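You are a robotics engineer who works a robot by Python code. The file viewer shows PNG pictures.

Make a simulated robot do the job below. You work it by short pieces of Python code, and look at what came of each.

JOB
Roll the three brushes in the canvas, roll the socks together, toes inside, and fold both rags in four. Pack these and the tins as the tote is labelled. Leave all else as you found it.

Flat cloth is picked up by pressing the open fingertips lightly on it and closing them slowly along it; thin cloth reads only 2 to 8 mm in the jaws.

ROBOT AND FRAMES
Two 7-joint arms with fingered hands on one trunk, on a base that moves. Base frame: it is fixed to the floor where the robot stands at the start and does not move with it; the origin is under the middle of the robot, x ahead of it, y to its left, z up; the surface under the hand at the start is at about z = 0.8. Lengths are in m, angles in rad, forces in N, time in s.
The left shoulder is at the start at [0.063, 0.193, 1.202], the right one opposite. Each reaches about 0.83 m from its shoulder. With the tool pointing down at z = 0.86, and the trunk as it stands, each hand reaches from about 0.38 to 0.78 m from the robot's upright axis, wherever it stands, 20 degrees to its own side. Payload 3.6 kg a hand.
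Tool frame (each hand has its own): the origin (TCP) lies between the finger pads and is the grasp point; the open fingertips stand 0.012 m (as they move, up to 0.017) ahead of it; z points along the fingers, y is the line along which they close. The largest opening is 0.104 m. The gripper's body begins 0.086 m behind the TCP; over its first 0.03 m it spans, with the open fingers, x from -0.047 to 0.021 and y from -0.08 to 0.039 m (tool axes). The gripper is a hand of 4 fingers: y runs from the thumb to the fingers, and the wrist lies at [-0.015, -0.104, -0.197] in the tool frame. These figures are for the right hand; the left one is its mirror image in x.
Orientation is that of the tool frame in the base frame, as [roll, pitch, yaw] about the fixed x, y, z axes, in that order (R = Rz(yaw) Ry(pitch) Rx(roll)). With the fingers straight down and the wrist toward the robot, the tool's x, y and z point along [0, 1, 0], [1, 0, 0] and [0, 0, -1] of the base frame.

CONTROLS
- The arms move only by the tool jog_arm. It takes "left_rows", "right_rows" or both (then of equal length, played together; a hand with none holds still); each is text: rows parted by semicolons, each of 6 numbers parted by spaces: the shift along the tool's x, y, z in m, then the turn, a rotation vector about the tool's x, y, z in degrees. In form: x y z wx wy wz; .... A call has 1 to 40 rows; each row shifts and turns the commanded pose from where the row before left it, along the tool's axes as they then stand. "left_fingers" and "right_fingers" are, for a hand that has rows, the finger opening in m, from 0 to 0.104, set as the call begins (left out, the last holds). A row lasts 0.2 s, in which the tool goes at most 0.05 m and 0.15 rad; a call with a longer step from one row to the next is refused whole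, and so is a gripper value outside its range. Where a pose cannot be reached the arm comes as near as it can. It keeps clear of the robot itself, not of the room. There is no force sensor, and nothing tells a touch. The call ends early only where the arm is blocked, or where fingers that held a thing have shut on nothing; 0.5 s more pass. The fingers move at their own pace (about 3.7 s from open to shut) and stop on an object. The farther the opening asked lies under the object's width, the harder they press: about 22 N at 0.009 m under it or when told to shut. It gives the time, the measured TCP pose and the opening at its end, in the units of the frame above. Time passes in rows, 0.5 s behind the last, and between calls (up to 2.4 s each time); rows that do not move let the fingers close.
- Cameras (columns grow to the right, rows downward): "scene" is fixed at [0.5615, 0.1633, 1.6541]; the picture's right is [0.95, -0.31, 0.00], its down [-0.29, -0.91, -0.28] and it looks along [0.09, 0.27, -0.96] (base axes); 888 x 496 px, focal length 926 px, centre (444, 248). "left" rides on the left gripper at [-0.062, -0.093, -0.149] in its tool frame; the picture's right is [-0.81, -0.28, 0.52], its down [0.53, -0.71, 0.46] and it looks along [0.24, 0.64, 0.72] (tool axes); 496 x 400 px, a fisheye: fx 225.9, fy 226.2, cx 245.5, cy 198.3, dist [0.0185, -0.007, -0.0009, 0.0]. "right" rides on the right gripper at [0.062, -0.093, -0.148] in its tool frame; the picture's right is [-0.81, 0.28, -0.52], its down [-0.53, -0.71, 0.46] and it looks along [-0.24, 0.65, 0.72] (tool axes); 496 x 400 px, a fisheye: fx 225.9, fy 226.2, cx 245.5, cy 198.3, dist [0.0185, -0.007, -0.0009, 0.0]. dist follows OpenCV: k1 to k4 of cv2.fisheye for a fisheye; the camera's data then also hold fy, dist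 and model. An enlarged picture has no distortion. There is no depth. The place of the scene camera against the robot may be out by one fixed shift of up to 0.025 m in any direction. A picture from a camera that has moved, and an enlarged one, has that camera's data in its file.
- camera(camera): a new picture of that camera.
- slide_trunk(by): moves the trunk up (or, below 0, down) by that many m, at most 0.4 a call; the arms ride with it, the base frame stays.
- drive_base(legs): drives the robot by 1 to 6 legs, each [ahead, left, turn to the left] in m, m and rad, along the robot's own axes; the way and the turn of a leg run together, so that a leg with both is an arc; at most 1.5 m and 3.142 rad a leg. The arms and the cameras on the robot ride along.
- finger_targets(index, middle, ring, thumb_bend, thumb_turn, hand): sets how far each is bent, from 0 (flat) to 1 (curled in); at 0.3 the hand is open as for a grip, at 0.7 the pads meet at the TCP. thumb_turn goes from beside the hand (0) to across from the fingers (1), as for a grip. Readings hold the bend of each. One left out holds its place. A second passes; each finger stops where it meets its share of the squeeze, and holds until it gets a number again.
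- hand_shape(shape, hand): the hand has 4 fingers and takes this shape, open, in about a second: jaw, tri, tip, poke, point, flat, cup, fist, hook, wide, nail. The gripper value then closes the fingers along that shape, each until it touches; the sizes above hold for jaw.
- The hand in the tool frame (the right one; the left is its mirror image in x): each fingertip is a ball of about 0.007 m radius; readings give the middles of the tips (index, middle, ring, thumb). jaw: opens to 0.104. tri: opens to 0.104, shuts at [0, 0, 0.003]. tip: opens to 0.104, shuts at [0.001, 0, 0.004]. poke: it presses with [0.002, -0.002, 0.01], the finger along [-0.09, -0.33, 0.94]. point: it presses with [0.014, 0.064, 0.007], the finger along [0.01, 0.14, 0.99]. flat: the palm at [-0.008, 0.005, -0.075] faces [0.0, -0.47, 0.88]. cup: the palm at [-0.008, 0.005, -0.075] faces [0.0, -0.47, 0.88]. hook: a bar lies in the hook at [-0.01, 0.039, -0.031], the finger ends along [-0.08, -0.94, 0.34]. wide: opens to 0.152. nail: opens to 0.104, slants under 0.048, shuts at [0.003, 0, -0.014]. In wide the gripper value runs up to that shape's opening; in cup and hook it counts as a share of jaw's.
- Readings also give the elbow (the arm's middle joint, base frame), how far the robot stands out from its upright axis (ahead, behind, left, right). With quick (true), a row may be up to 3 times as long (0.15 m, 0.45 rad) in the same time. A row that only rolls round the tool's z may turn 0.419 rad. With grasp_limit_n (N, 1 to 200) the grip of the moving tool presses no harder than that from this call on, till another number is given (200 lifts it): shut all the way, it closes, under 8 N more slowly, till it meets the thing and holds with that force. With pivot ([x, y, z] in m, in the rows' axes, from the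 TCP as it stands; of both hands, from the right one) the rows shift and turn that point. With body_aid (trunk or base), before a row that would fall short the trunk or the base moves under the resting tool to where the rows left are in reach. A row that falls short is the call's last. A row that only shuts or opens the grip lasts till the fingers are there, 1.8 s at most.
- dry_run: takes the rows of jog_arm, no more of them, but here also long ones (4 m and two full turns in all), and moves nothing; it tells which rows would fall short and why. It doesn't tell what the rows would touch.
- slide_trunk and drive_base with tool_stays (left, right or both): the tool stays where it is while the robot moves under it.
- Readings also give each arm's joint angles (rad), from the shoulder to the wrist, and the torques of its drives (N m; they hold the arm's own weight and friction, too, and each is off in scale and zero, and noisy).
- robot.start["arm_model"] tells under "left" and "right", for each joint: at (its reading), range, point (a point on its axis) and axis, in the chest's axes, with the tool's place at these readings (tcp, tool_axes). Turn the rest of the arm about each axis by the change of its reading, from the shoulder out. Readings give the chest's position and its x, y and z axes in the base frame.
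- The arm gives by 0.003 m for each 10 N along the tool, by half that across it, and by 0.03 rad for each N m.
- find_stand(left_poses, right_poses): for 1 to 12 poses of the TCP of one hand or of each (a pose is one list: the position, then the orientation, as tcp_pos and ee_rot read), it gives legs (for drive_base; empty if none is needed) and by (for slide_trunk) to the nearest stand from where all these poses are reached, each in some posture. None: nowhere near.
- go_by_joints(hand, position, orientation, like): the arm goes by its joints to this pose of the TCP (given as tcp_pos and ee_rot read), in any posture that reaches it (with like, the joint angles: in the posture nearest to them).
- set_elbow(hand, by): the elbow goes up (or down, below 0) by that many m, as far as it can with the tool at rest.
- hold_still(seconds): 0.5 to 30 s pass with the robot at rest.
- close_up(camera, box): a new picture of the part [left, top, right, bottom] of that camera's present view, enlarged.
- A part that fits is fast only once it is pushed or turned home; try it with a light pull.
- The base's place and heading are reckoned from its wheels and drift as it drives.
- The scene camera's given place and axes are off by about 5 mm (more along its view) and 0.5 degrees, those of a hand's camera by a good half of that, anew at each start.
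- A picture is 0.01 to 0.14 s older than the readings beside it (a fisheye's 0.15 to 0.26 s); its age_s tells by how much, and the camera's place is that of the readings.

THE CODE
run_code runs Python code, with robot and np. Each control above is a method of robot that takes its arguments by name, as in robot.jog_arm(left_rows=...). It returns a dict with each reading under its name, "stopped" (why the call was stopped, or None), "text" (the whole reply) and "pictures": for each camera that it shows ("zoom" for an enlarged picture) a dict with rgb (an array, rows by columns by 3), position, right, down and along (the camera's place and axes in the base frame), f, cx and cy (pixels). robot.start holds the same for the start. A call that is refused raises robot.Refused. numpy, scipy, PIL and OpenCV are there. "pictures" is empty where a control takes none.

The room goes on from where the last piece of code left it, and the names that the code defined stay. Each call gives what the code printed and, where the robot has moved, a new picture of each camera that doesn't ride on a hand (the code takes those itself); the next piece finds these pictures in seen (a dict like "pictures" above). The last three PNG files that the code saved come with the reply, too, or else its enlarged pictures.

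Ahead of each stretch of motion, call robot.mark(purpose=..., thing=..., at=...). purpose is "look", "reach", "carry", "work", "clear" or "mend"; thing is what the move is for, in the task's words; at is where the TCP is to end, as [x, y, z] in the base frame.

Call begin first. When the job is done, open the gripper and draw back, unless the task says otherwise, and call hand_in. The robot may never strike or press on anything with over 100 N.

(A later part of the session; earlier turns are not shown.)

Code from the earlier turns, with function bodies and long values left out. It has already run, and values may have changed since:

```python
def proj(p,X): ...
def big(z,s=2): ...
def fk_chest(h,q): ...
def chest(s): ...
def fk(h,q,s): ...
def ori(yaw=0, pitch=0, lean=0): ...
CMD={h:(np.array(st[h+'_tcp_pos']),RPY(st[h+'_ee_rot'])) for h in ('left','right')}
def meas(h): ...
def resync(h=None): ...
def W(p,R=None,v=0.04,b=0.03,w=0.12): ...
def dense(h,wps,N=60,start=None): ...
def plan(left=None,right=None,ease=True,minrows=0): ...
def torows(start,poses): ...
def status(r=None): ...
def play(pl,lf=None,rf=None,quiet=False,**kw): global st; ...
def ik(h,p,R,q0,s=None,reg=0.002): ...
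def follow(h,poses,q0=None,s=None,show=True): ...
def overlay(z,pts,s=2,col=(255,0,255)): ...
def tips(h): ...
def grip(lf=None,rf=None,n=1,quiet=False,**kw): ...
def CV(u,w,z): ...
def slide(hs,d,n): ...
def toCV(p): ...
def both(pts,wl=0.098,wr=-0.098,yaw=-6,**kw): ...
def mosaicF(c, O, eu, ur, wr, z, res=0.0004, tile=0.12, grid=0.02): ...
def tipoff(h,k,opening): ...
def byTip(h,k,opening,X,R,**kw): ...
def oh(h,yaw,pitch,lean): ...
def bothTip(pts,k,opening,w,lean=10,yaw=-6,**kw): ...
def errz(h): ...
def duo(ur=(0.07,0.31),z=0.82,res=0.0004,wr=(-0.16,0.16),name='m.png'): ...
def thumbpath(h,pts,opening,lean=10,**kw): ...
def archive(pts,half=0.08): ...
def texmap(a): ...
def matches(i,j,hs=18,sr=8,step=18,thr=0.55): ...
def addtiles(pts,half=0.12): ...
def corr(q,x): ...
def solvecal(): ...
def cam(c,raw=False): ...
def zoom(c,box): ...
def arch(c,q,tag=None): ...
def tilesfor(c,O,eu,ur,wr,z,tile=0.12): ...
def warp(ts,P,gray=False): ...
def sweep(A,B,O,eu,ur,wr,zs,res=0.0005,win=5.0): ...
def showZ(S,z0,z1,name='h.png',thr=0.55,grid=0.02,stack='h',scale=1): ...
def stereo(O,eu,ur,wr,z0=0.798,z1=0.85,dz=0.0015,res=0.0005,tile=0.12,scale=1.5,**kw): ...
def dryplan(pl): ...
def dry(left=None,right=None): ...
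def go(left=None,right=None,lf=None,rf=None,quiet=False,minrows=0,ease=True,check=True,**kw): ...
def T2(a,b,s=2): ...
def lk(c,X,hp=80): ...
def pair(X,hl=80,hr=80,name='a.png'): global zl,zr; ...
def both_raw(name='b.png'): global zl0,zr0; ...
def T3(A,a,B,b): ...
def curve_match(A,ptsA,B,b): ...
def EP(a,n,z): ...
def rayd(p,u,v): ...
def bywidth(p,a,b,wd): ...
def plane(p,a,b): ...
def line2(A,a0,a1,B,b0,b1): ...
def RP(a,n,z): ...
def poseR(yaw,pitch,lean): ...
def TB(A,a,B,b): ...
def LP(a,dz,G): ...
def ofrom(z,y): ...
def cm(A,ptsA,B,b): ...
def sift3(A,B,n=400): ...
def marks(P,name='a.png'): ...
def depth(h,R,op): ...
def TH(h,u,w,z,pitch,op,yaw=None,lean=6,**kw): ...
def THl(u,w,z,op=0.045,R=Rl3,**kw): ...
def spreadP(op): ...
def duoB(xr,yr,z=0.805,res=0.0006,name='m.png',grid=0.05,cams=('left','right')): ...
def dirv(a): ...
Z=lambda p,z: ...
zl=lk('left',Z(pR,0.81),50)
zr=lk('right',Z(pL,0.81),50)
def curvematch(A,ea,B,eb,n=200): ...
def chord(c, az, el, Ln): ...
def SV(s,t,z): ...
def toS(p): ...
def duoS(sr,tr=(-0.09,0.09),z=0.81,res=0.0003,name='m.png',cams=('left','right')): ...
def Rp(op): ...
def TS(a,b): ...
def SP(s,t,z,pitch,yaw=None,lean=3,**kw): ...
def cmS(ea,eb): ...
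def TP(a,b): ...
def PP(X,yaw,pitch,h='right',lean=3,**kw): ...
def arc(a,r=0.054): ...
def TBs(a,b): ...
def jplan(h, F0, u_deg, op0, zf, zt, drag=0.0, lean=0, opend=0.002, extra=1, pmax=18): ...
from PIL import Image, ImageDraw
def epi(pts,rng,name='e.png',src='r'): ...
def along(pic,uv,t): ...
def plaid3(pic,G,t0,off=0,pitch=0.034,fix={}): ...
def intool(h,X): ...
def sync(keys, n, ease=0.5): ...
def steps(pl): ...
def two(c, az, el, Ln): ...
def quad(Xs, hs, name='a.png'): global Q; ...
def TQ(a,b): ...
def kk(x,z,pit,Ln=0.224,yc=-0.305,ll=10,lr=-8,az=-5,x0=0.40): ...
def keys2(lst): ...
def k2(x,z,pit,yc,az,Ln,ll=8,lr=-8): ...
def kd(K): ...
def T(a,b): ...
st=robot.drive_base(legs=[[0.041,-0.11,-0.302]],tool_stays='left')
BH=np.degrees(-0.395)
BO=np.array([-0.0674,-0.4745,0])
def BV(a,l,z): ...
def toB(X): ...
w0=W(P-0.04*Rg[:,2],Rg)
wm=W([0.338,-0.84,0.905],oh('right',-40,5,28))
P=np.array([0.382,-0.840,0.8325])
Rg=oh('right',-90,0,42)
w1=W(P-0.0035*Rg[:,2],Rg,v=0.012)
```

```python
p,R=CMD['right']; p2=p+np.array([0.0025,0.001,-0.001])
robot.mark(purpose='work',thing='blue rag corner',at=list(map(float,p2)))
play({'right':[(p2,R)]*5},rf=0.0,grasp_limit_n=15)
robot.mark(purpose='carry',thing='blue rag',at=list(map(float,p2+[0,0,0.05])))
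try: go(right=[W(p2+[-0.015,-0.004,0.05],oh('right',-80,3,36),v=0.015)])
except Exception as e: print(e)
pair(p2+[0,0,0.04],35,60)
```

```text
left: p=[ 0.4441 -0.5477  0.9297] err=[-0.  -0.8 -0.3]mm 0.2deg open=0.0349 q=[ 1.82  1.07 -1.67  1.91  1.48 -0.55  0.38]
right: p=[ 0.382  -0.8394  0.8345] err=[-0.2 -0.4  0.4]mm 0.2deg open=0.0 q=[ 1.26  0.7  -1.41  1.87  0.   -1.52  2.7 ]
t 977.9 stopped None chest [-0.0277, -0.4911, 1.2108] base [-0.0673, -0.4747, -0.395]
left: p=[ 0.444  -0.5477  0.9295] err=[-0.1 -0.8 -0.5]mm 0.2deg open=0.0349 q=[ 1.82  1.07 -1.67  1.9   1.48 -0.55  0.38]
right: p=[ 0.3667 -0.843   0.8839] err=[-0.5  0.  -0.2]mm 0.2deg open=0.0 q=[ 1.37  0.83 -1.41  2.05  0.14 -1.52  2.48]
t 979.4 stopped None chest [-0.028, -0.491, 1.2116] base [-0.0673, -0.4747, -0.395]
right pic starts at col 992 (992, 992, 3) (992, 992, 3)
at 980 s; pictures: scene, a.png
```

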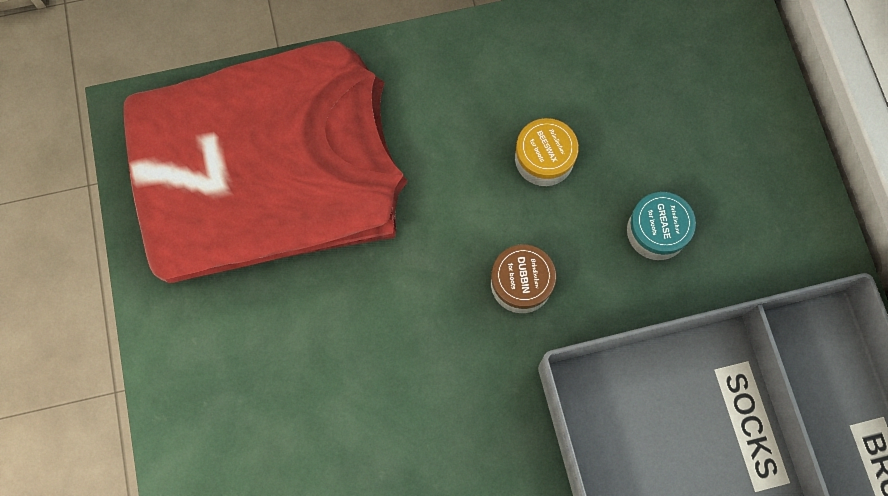

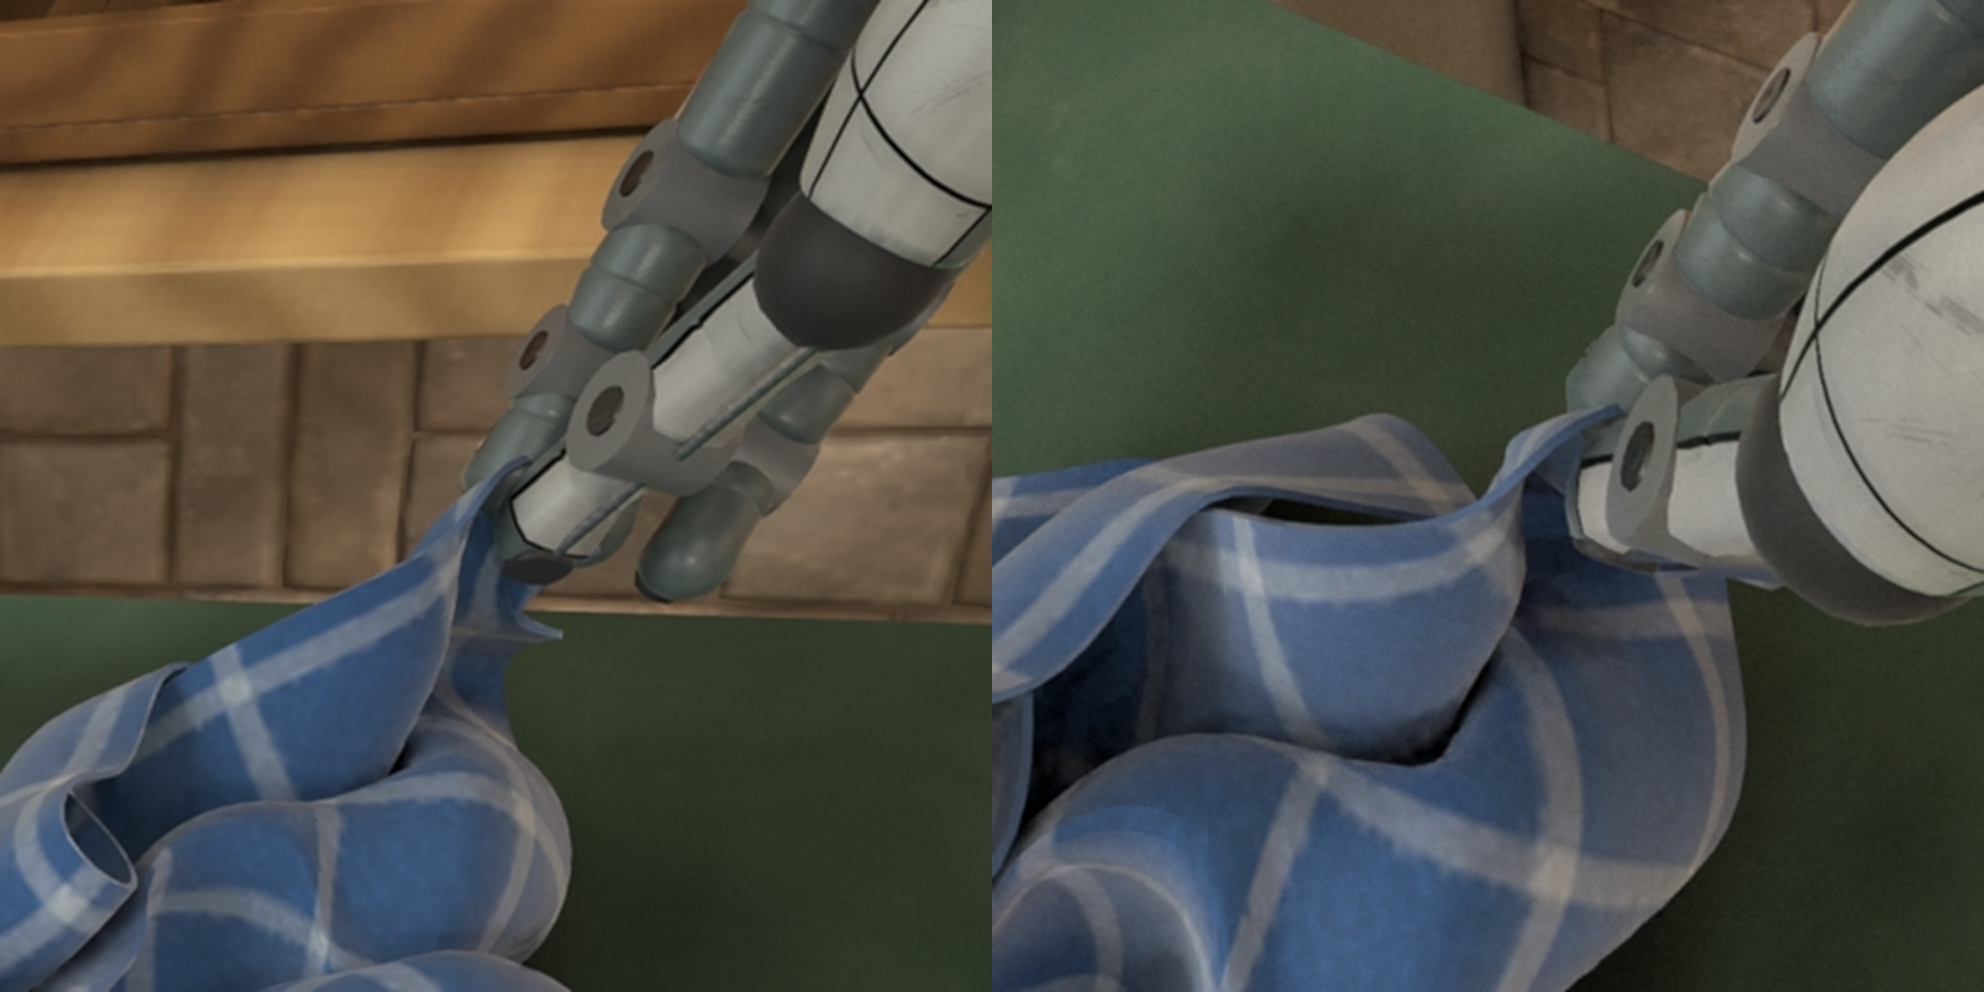

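```python
Pt=BV(0.54,-0.06,1.24)
robot.mark(purpose='carry',thing='blue rag',at=list(map(float,Pt)))
wr=[W(BV(0.545,-0.135,1.02),oh('right',BH-25,12,15),v=0.025),W(Pt,oh('right',BH+5,28,-8),v=0.025)]
wl=[W(BV(0.50,0.16,1.0),oh('left',BH-20,5,62),v=0.02)]
try: go(left=wl,right=wr)
except Exception as e: print(e)
robot.hold_still(seconds=1.0)
both_raw()
pair(Pt-[0,0,0.22],110,80)
```

```text
left: p=[ 0.4554 -0.5198  0.9999] err=[-0.3 -0.6 -0.1]mm 0.1deg open=0.0349 q=[ 1.44  1.16 -1.25  1.63  2.63 -0.72 -0.3 ]
right: p=[ 0.4081 -0.7384  1.2404] err=[ 0.2 -0.7  0.4]mm 0.1deg open=0.0 q=[ 2.25  0.57 -1.28  2.06  0.8  -1.71  1.2 ]
t 983.3 stopped None chest [-0.0282, -0.491, 1.2124] base [-0.0674, -0.4747, -0.395]
right pic starts at col 992 (992, 992, 3) (992, 992, 3)
at 986 s; pictures: scene, b.png, a.png
```

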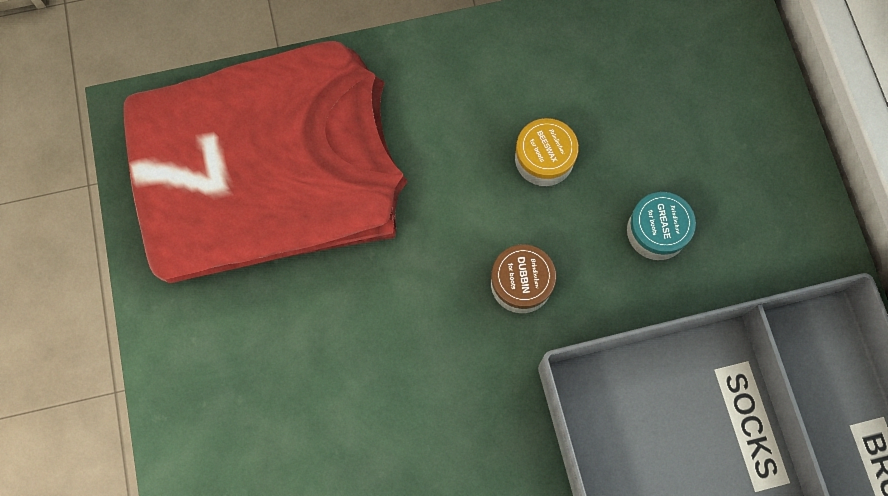

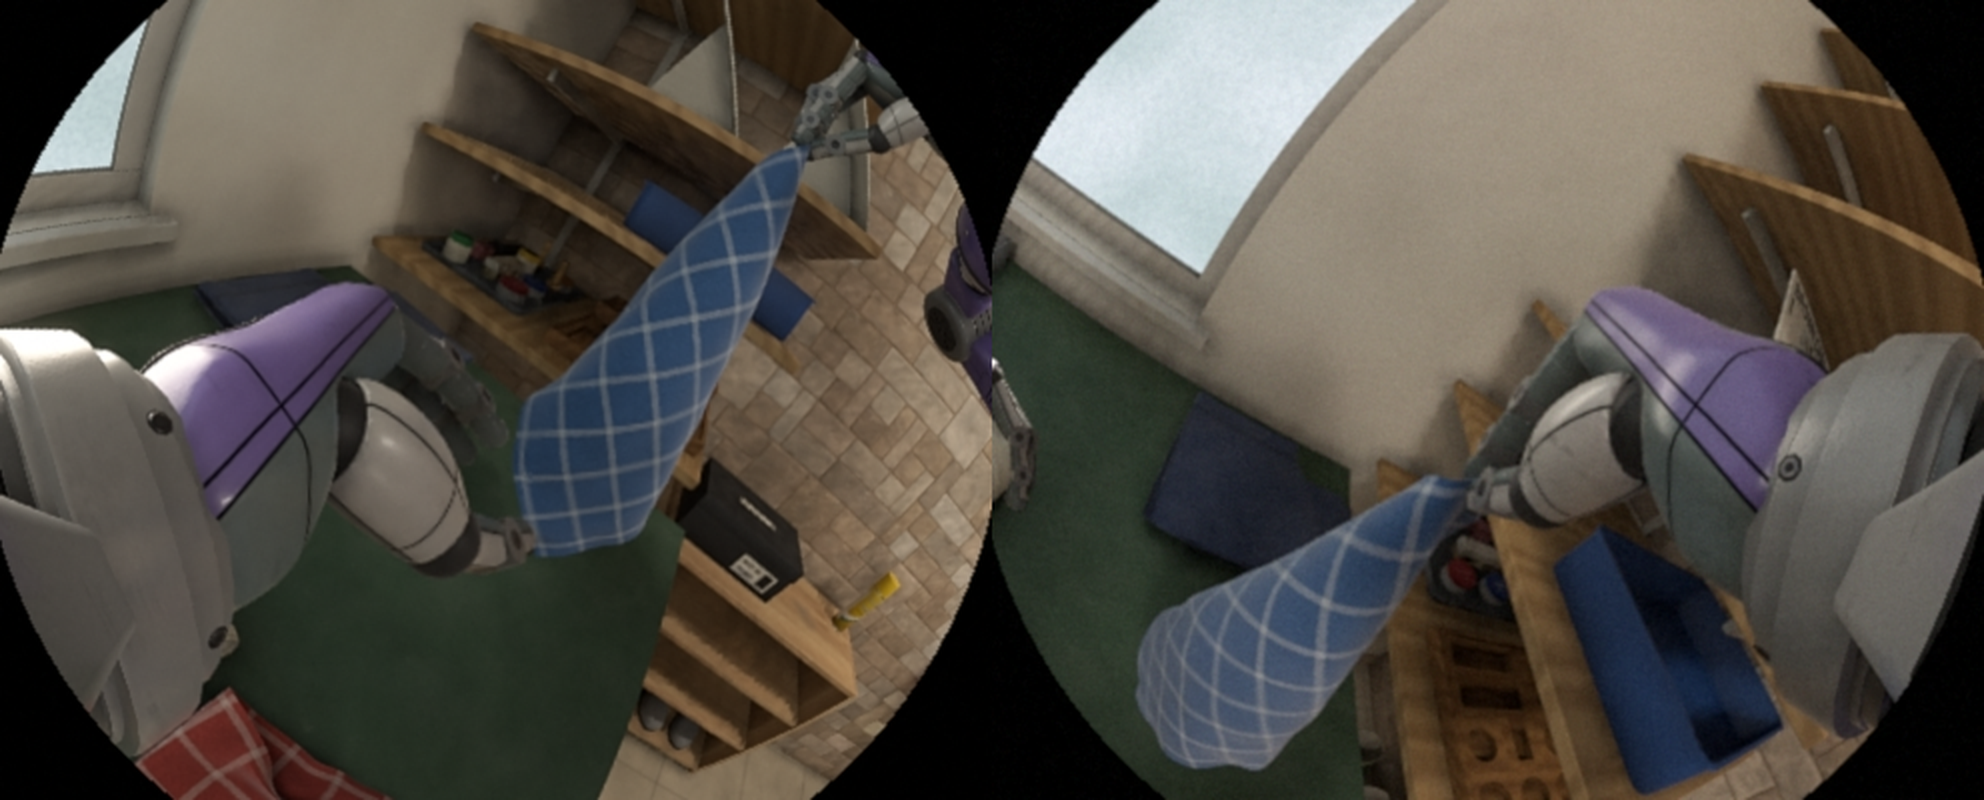

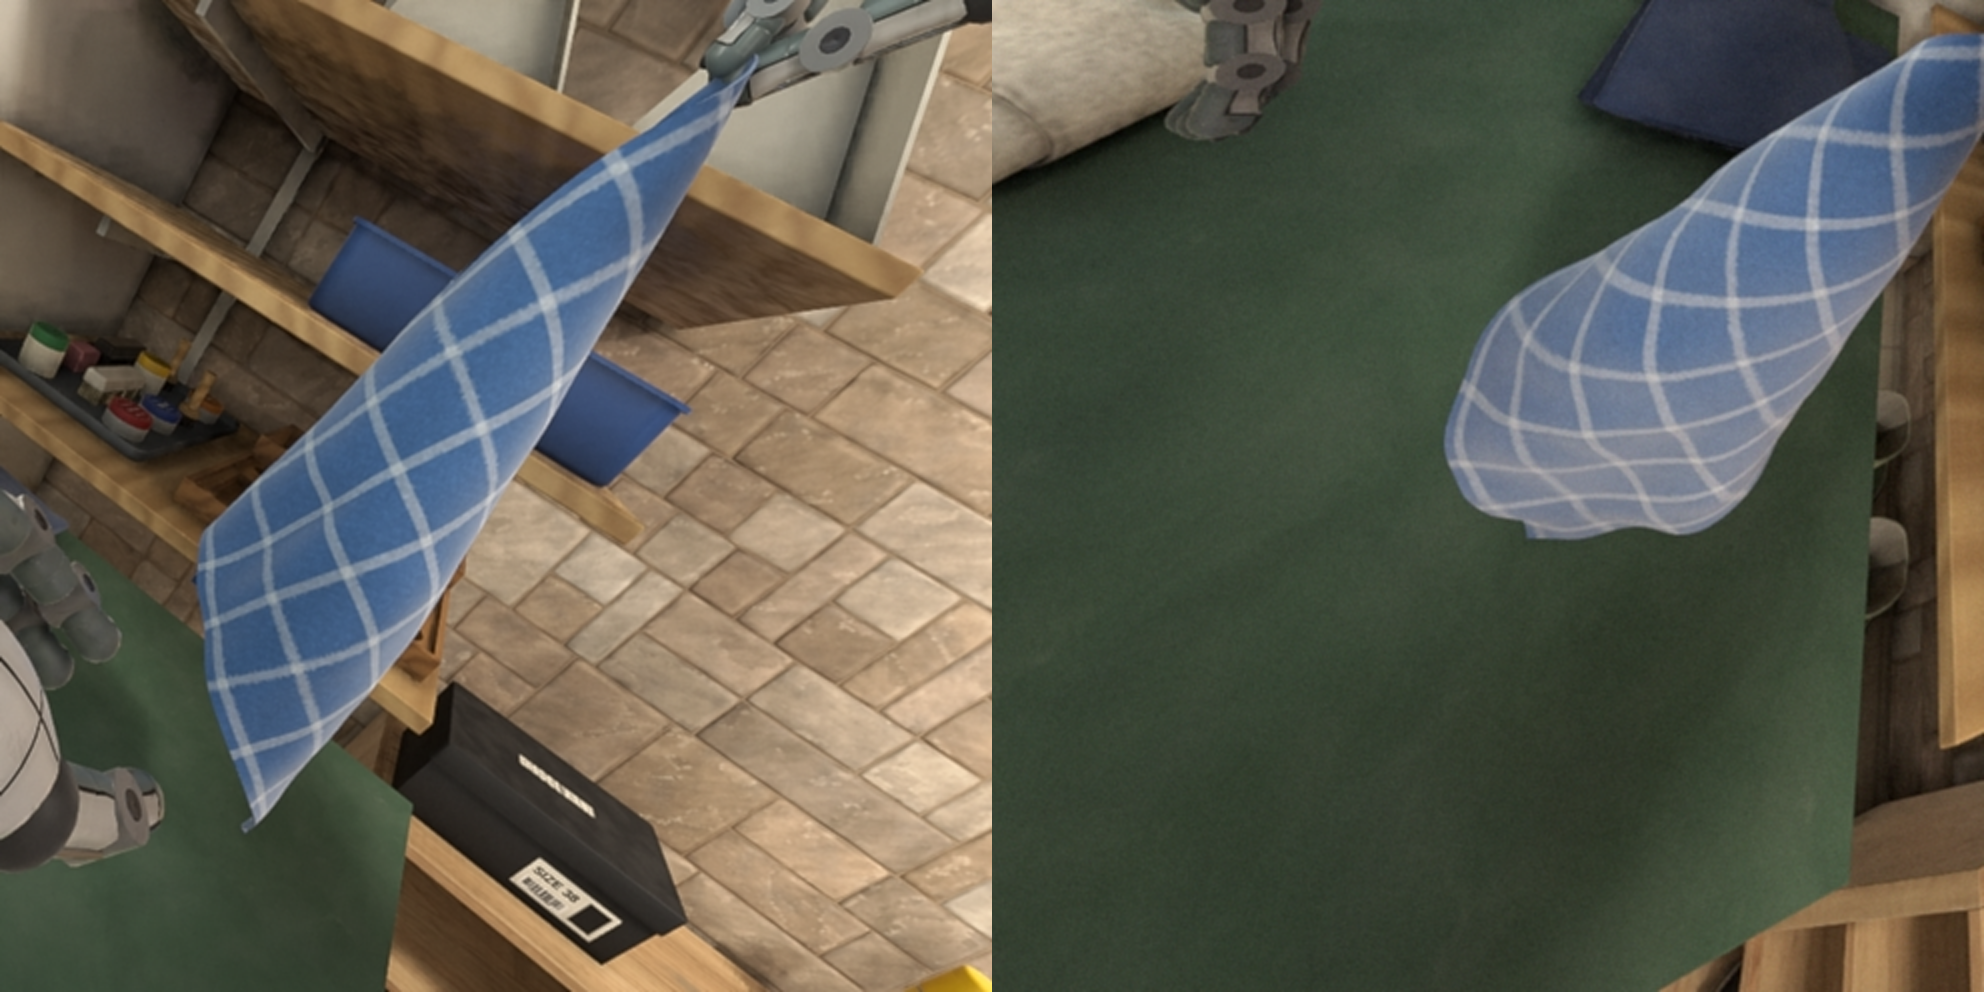

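```python
Ls=[(615,160),(637,262),(520,237),(545,302),(560,388),(450,352),(485,426),(372,400),(397,470),(425,540),(310,455),(328,508),(347,573),(375,642),(266,543),(275,600),(297,672),(315,733),(213,622),(218,687),(240,752)]
Rs=[(1915,52),(1897,142),(1820,137),(1812,222),(1905,225),(1820,293),(1735,220),(1733,303),(1658,297),(1740,362),(1652,377),(1575,370),(1605,275),(1525,335),(1675,425),(1585,432),(1513,425),(1467,392),(1525,462),(1615,462),(1700,465),(1560,497),(1635,497),(1460,465),(1765,415)]
for a in Ls:
    best=[]
    for b in Rs:
        X,e=TBs(a,b)
        if max(e)<0.0035: best.append((round(max(e)*1000,1),b,toB(X).round(3).tolist()))
    print(a,sorted(best))
print(toB(TBs((247,828),(1527,537))[0]))
print(toB(zl['position']),toB(zr['position']))
```

```text
(615, 160) [(np.float64(0.5), (1915, 52), [0.546, -0.031, 1.192])]
(637, 262) [(np.float64(0.8), (1820, 137), [0.513, -0.02, 1.166]), (np.float64(1.4), (1897, 142), [0.521, -0.046, 1.172])]
(520, 237) []
(545, 302) [(np.float64(0.4), (1820, 137), [0.531, -0.025, 1.144]), (np.float64(2.3), (1897, 142), [0.542, -0.055, 1.148])]
(560, 388) [(np.float64(0.8), (1735, 220), [0.503, -0.018, 1.122]), (np.float64(2.1), (1812, 222), [0.511, -0.043, 1.124])]
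(450, 352) [(np.float64(1.9), (1820, 137), [0.552, -0.031, 1.114])]
(485, 426) [(np.float64(0.0), (1735, 220), [0.517, -0.021, 1.098]), (np.float64(3.3), (1812, 222), [0.527, -0.05, 1.098])]
(372, 400) []
(397, 470) [(np.float64(1.1), (1735, 220), [0.536, -0.026, 1.064])]
(425, 540) [(np.float64(1.4), (1658, 297), [0.505, -0.019, 1.049]), (np.float64(2.1), (1605, 275), [0.501, 0.003, 1.054])]
(310, 455) [(np.float64(3.0), (1905, 225), [0.614, -0.131, 1.02])]
(328, 508) [(np.float64(2.8), (1735, 220), [0.554, -0.031, 1.031])]
(347, 573) [(np.float64(0.7), (1658, 297), [0.522, -0.023, 1.015]), (np.float64(1.6), (1605, 275), [0.516, 0.002, 1.023])]
(375, 642) [(np.float64(0.1), (1675, 425), [0.498, -0.066, 0.982]), (np.float64(2.9), (1575, 370), [0.492, -0.014, 1.003])]
(266, 543) []
(275, 600) [(np.float64(0.2), (1605, 275), [0.533, 0.001, 0.99]), (np.float64(0.9), (1658, 297), [0.541, -0.027, 0.977]), (np.float64(2.4), (1733, 303), [0.557, -0.067, 0.961])]
(297, 672) [(np.float64(1.2), (1575, 370), [0.508, -0.017, 0.963]), (np.float64(2.3), (1675, 425), [0.518, -0.078, 0.931])]
(315, 733) [(np.float64(1.4), (1525, 462), [0.484, -0.024, 0.942]), (np.float64(1.4), (1560, 497), [0.485, -0.048, 0.929]), (np.float64(1.7), (1460, 465), [0.478, -0.003, 0.953]), (np.float64(2.3), (1635, 497), [0.493, -0.082, 0.911])]
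(213, 622) [(np.float64(0.6), (1733, 303), [0.581, -0.076, 0.916]), (np.float64(1.4), (1605, 275), [0.55, 0.0, 0.957]), (np.float64(2.8), (1658, 297), [0.56, -0.031, 0.939])]
(218, 687) [(np.float64(1.2), (1525, 335), [0.524, 0.011, 0.94]), (np.float64(1.7), (1652, 377), [0.545, -0.06, 0.895]), (np.float64(2.5), (1765, 415), [0.573, -0.155, 0.835])]
(240, 752) [(np.float64(1.4), (1513, 425), [0.502, -0.013, 0.909]), (np.float64(1.4), (1615, 462), [0.514, -0.072, 0.868]), (np.float64(3.2), (1525, 462), [0.501, -0.029, 0.896]), (np.float64(3.2), (1635, 497), [0.515, -0.096, 0.85])]
[ 0.4829 -0.0561  0.8477]
[0.4388 0.2903 1.1171] [0.3826 0.0111 1.3206]
at 986 s; pictures: none, as the robot has not moved
```

```python
for a,l,yw,pt,ln in [(0.50,-0.08,130,10,-50),(0.50,-0.08,140,0,-55),(0.46,-0.08,135,15,-45),(0.54,-0.08,150,0,-60)]:
    wr=[W(BV((a+0.54)/2,-0.07,1.235),oh('right',BH+yw/2,35,ln/2)),W(BV(a,l,1.23),oh('right',BH+yw,pt,ln))]
    pl=plan(None,wr,True,0); print(a,l,yw,pt,ln,len(pl['right']),dryplan(pl))
```

```text
0.5 -0.08 130 10 -50 19 True
0.5 -0.08 140 0 -55 21 True
0.46 -0.08 135 15 -45 19 True
0.54 -0.08 150 0 -60 22 True
at 989 s; pictures: scene
```

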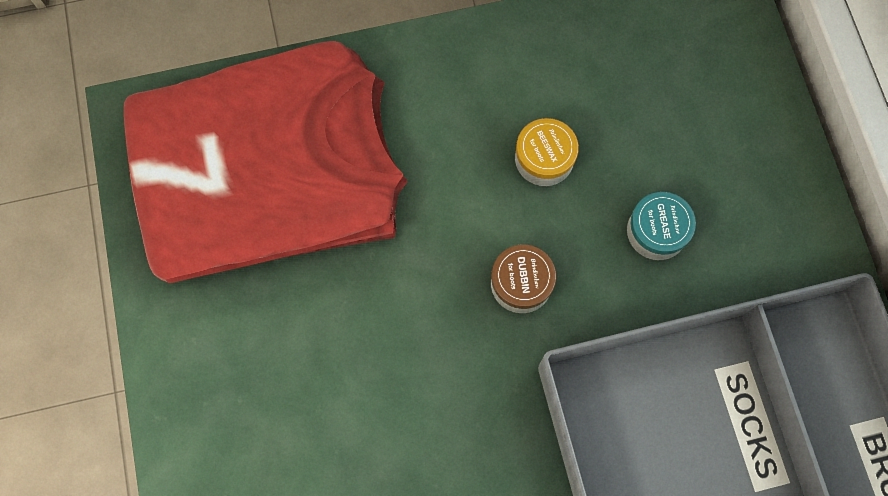

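```python
Pt=BV(0.52,-0.07,1.235)
robot.mark(purpose='work',thing='blue rag',at=list(map(float,Pt)))
wr=[W(BV(0.53,-0.065,1.24),oh('right',BH+68,25,-25),w=0.1),W(Pt,oh('right',BH+135,0,-50),w=0.1)]
try: go(right=wr)
except Exception as e: print(e)
print(st['right_elbow'])
robot.hold_still(seconds=1.0)
both_raw()
pair(Pt-[0,0,0.22],100,80)
```

```text
left: p=[ 0.4539 -0.5188  1.0007] err=[-1.8  0.4  0.7]mm 0.1deg open=0.0349 q=[ 1.44  1.16 -1.25  1.63  2.63 -0.72 -0.29]
right: p=[ 0.3835 -0.7385  1.2368] err=[-2.1  0.7  1.8]mm 0.3deg open=0.0 q=[ 1.96  0.75 -0.92  1.56  2.18 -1.37 -1.73]
t 994.6 stopped None chest [-0.03, -0.4899, 1.2115] base [-0.0674, -0.4746, -0.395]
[0.064, -0.951, 1.209]
right pic starts at col 992 (992, 992, 3) (992, 992, 3)
at 998 s; pictures: scene, b.png, a.png
```

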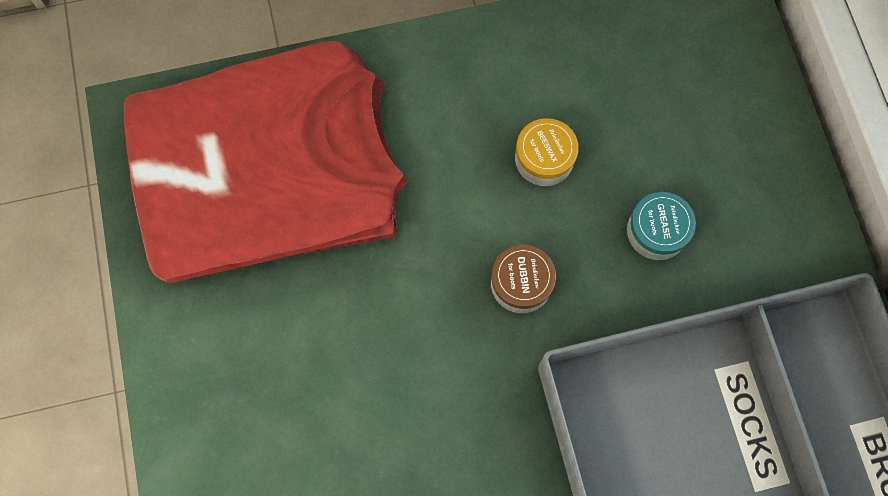

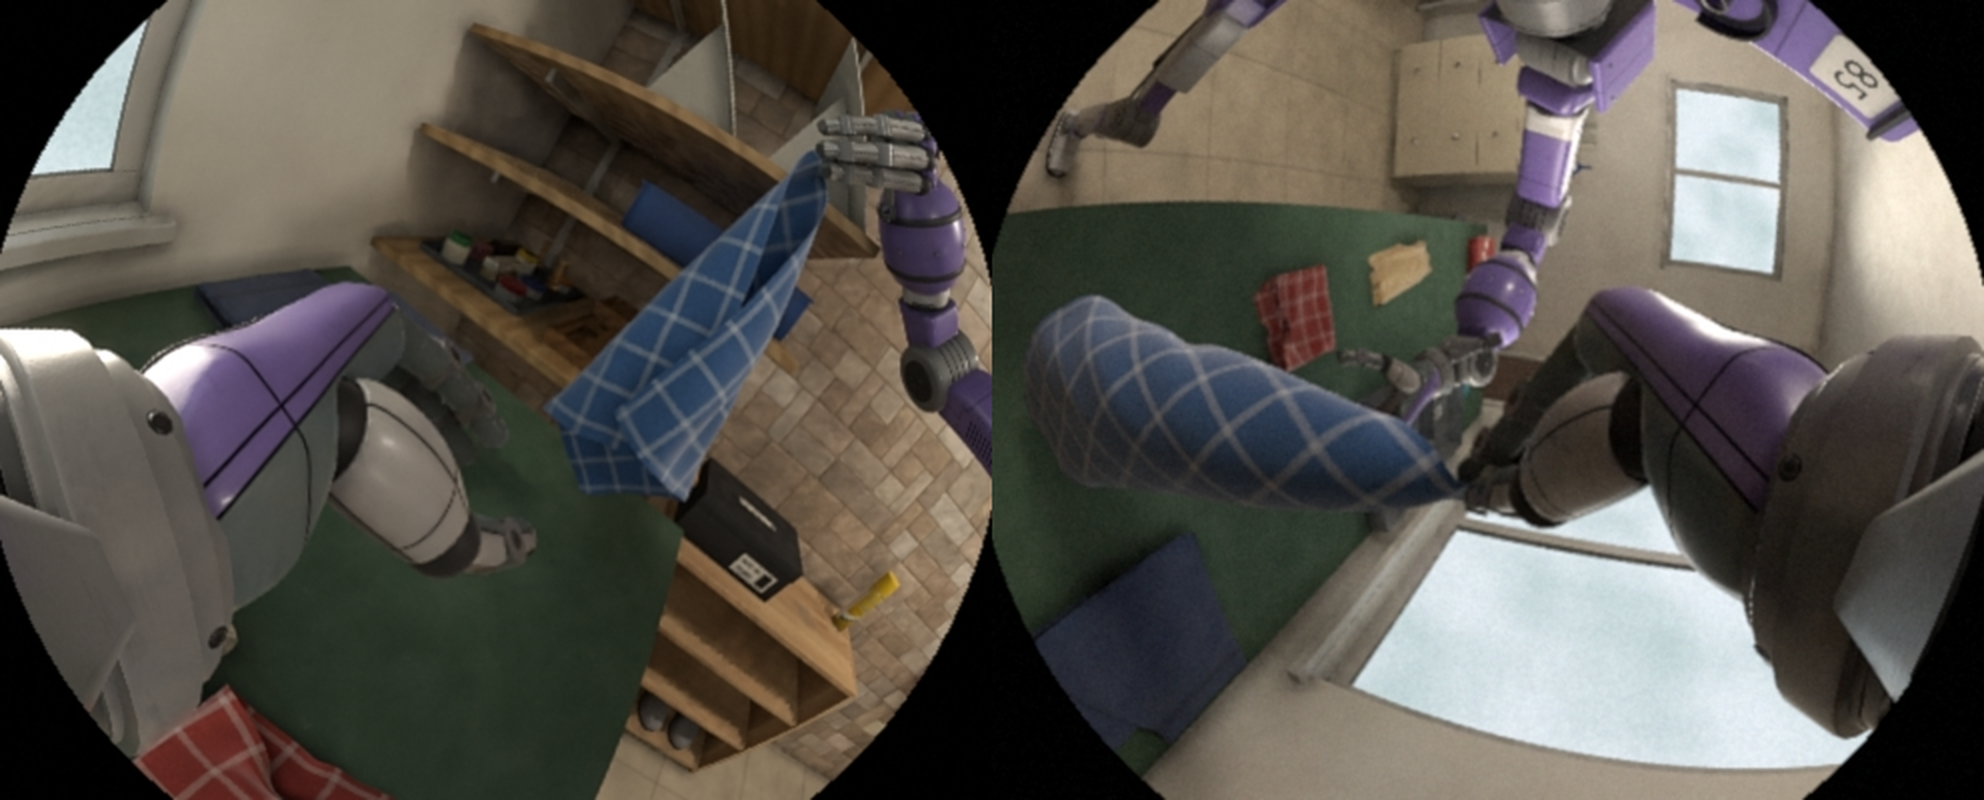

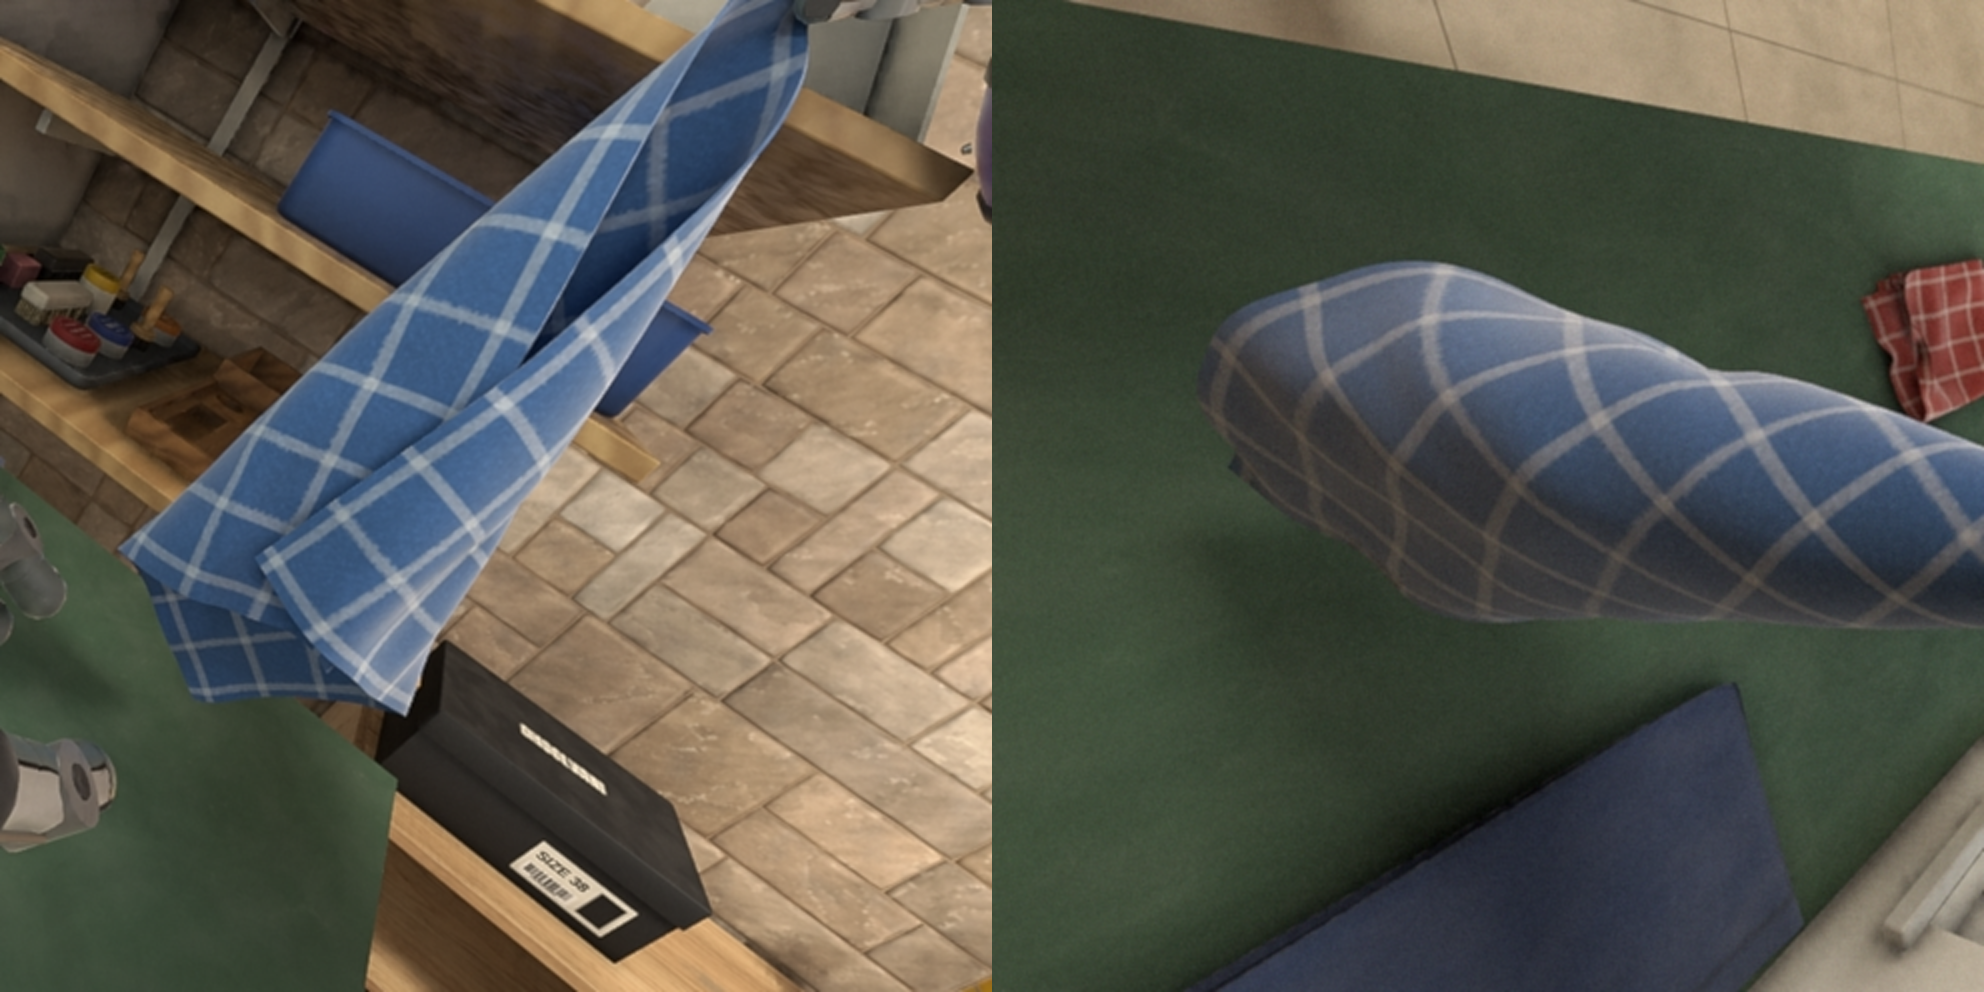

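```python
G3={(0,0):(275,568),(1,0):(345,513),(2,0):(415,458),(3,0):(502,402),(4,0):(592,326),(5,0):(672,250),(0,1):(322,632),(1,1):(397,580),(2,1):(470,522),(3,1):(542,465),(0,2):(368,668),(1,2):(413,607)}
G1={(5,0):(602,132),(4,0):(553,230),(3,0):(503,327),(2,0):(455,410),(4,1):(497,216),(3,1):(417,300),(2,1):(372,384),(1,1):(327,460),(2,2):(315,366),(1,2):(265,432),(0,2):(222,505),(-1,2):(192,582),(-1,3):(150,557),(0,3):(195,488)}
for pit in (0.0355,0.037):
  for G in (G3,G1):
    r,e=plaid3(zl,G,0.36,pitch=pit); print(pit,round(e,4))
    print({k:(toB(v[0]).round(3).tolist(),round(v[1],3)) for k,v in r.items()})
print(toB(meas('right')[0]))
```

```text
0.0355 0.0009
{(0, 0): ([0.516, -0.007, 0.991], np.float64(0.333)), (1, 0): ([0.513, -0.022, 1.022], np.float64(0.336)), (2, 0): ([0.51, -0.039, 1.052], np.float64(0.344)), (3, 0): ([0.502, -0.047, 1.086], np.float64(0.345)), (4, 0): ([0.498, -0.054, 1.122], np.float64(0.35)), (5, 0): ([0.498, -0.069, 1.154], np.float64(0.366)), (0, 1): ([0.489, -0.025, 0.977], np.float64(0.349)), (1, 1): ([0.484, -0.039, 1.01], np.float64(0.35)), (2, 1): ([0.481, -0.055, 1.042], np.float64(0.357)), (3, 1): ([0.479, -0.071, 1.073], np.float64(0.367)), (0, 2): ([0.469, -0.053, 0.967], np.float64(0.376)), (1, 2): ([0.476, -0.07, 0.995], np.float64(0.383))}
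0.0355 0.0015
{(5, 0): ([0.524, -0.004, 1.166], np.float64(0.311)), (4, 0): ([0.522, -0.024, 1.14], np.float64(0.327)), (3, 0): ([0.516, -0.032, 1.108], np.float64(0.333)), (2, 0): ([0.506, -0.018, 1.078], np.float64(0.319)), (4, 1): ([0.548, -0.046, 1.137], np.float64(0.355)), (3, 1): ([0.549, -0.038, 1.1], np.float64(0.348)), (2, 1): ([0.539, -0.028, 1.067], np.float64(0.338)), (1, 1): ([0.53, -0.016, 1.036], np.float64(0.33)), (2, 2): ([0.569, -0.043, 1.057], np.float64(0.364)), (1, 2): ([0.563, -0.026, 1.026], np.float64(0.353)), (0, 2): ([0.553, -0.012, 0.993], np.float64(0.348)), (-1, 2): ([0.54, -0.005, 0.96], np.float64(0.351)), (-1, 3): ([0.57, -0.019, 0.946], np.float64(0.379)), (0, 3): ([0.578, -0.034, 0.981], np.float64(0.38))}
0.037 0.0009
{(0, 0): ([0.52, -0.02, 0.986], np.float64(0.347)), (1, 0): ([0.516, -0.035, 1.018], np.float64(0.35)), (2, 0): ([0.514, -0.053, 1.049], np.float64(0.359)), (3, 0): ([0.504, -0.062, 1.084], np.float64(0.36)), (4, 0): ([0.5, -0.069, 1.122], np.float64(0.365)), (5, 0): ([0.5, -0.084, 1.156], np.float64(0.382)), (0, 1): ([0.491, -0.038, 0.971], np.float64(0.364)), (1, 1): ([0.486, -0.053, 1.006], np.float64(0.364)), (2, 1): ([0.483, -0.07, 1.039], np.float64(0.372)), (3, 1): ([0.481, -0.086, 1.071], np.float64(0.382)), (0, 2): ([0.471, -0.067, 0.961], np.float64(0.392)), (1, 2): ([0.477, -0.086, 0.99], np.float64(0.399))}
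0.037 0.0016
{(5, 0): ([0.528, -0.017, 1.168], np.float64(0.324)), (4, 0): ([0.526, -0.037, 1.141], np.float64(0.34)), (3, 0): ([0.519, -0.046, 1.107], np.float64(0.347)), (2, 0): ([0.509, -0.031, 1.076], np.float64(0.332)), (4, 1): ([0.552, -0.061, 1.138], np.float64(0.37)), (3, 1): ([0.554, -0.052, 1.099], np.float64(0.363)), (2, 1): ([0.544, -0.041, 1.065], np.float64(0.352)), (1, 1): ([0.534, -0.028, 1.033], np.float64(0.344)), (2, 2): ([0.575, -0.057, 1.054], np.float64(0.38)), (1, 2): ([0.568, -0.039, 1.022], np.float64(0.368)), (0, 2): ([0.558, -0.025, 0.988], np.float64(0.363)), (-1, 2): ([0.545, -0.018, 0.953], np.float64(0.366)), (-1, 3): ([0.575, -0.032, 0.938], np.float64(0.395)), (0, 3): ([0.584, -0.048, 0.975], np.float64(0.396))}
[ 0.5178 -0.0702  1.2368]
at 998 s; pictures: none, as the robot has not moved
```

```python
zl1=zl
w=W(BV(0.555,0.075,1.10),oh('left',BH-35,0,76),v=0.025)
robot.mark(purpose='reach',thing='blue rag corner',at=list(map(float,w['p'])))
try: go(left=[w],lf=0.032)
except Exception as e: print(e)
zl2=lk('left',BV(0.51,-0.04,1.08),100)
def side(a,b,name='a.png'):
    Image.fromarray(np.hstack([np.array(big(a))[...,:3],np.array(big(b))[...,:3]]).astype(np.uint8)).save(name)
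side(zl1,zl2)
print(toB(zl2['position']))
```

```text
left: p=[ 0.4737 -0.6187  1.0993] err=[-0.   0.1 -0.7]mm 0.1deg open=0.0311 q=[ 1.61  0.68 -1.05  1.14  2.5  -1.2   0.03]
right: p=[ 0.3834 -0.7382  1.238 ] err=[-2.2  1.   3. ]mm 0.5deg open=0.0 q=[ 1.96  0.75 -0.92  1.55  2.18 -1.38 -1.74]
t 1000.5 stopped None chest [-0.0303, -0.4897, 1.2111] base [-0.0674, -0.4747, -0.395]
[0.5537 0.2334 1.1967]
at 1000 s; pictures: scene, a.png
```

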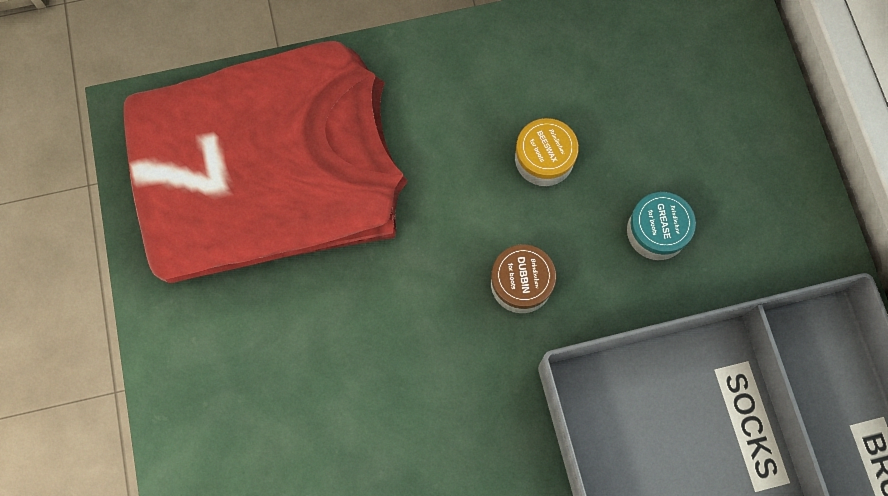

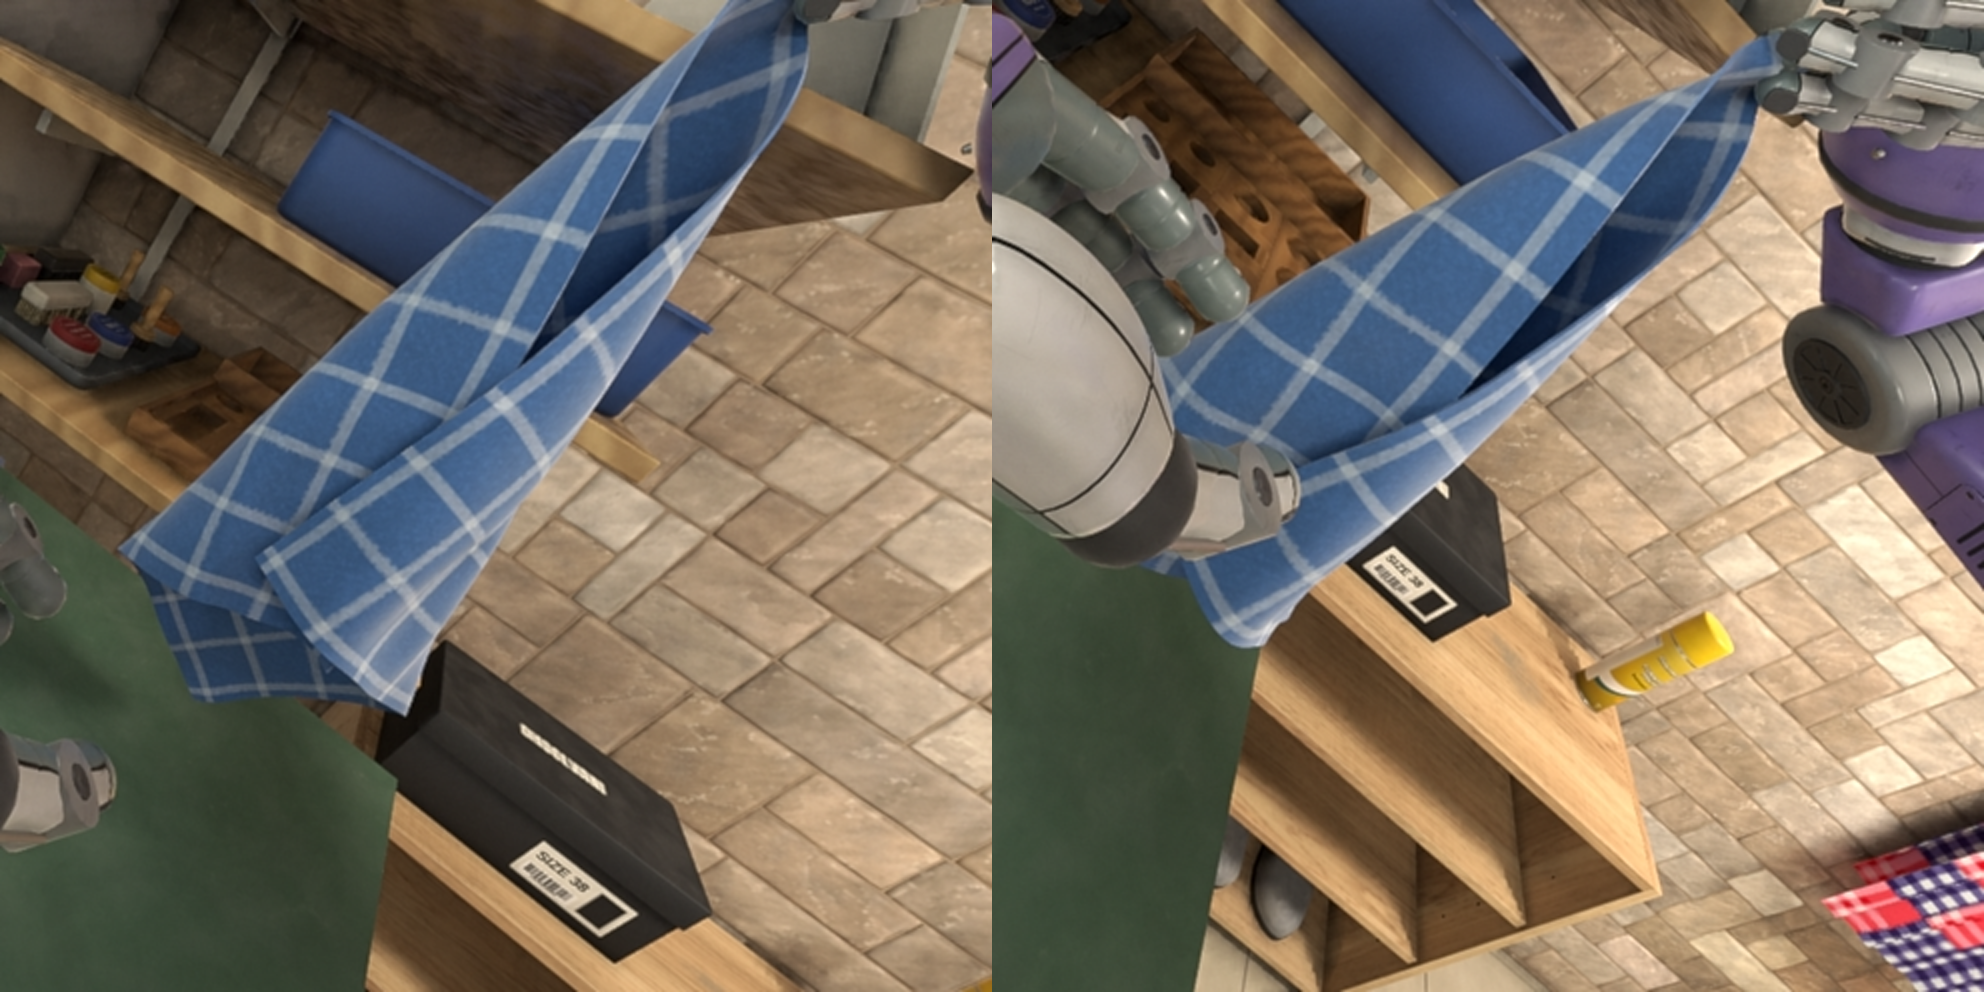

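```python
def T2(a,b):
    X,e=TB(zl1,a,zl2,(b[0]-992,b[1])); return toB(X).round(3).tolist(),round(max(e)*1000,1)
print('C1 edge')
for a,b in [((602,132),(1583,180)),((553,230),(1517,268)),((503,327),(1452,350)),((455,410),(1393,420)),((645,133),(1620,205)),((588,240),(1545,297)),((538,342),(1480,378)),((417,300),(1365,292)),((372,384),(1310,368)),((327,460),(1258,435))]: print(a,T2(a,b))
print('C3 edge')
for a,b in [((672,250),(1605,315)),((592,326),(1527,378)),((502,402),(1438,428)),((415,458),(1345,467)),((470,522),(1385,517)),((397,580),(1303,572)),((580,318),(1522,368)),((493,388),(1430,417)),((404,447),(1335,453)),((778,70),(1727,128)),((657,207),(1608,262))]: print(a,T2(a,b))
print(np.round([toB(t) for t in tips('right')],3))
```

```text
C1 edge
(602, 132) ([0.534, -0.04, 1.173], np.float64(1.4))
(553, 230) ([0.525, -0.037, 1.142], np.float64(1.0))
(503, 327) ([0.516, -0.036, 1.108], np.float64(0.8))
(455, 410) ([0.509, -0.034, 1.076], np.float64(0.9))
(645, 133) ([0.522, -0.036, 1.176], np.float64(1.1))
(588, 240) ([0.513, -0.034, 1.143], np.float64(0.5))
(538, 342) ([0.504, -0.036, 1.11], np.float64(0.4))
(417, 300) ([0.548, -0.034, 1.1], np.float64(0.3))
(372, 384) ([0.54, -0.031, 1.066], np.float64(0.3))
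(327, 460) ([0.534, -0.029, 1.034], np.float64(1.3))
C3 edge
(672, 250) ([0.495, -0.049, 1.152], np.float64(0.9))
(592, 326) ([0.495, -0.038, 1.122], np.float64(0.3))
(502, 402) ([0.499, -0.034, 1.088], np.float64(0.6))
(415, 458) ([0.507, -0.026, 1.055], np.float64(0.6))
(470, 522) ([0.48, -0.048, 1.044], np.float64(0.1))
(397, 580) ([0.483, -0.032, 1.012], np.float64(0.6))
(580, 318) ([0.499, -0.037, 1.122], np.float64(0.3))
(493, 388) ([0.504, -0.03, 1.09], np.float64(0.3))
(404, 447) ([0.513, -0.025, 1.056], np.float64(0.5))
(778, 70) ([0.515, -0.086, 1.214], np.float64(0.1))
(657, 207) ([0.508, -0.053, 1.162], np.float64(0.3))
[[ 0.517 -0.07   1.231]
 [ 0.525 -0.062  1.244]
 [ 0.531 -0.056  1.258]
 [ 0.524 -0.071  1.238]]
at 1000 s; pictures: none, as the robot has not moved
```

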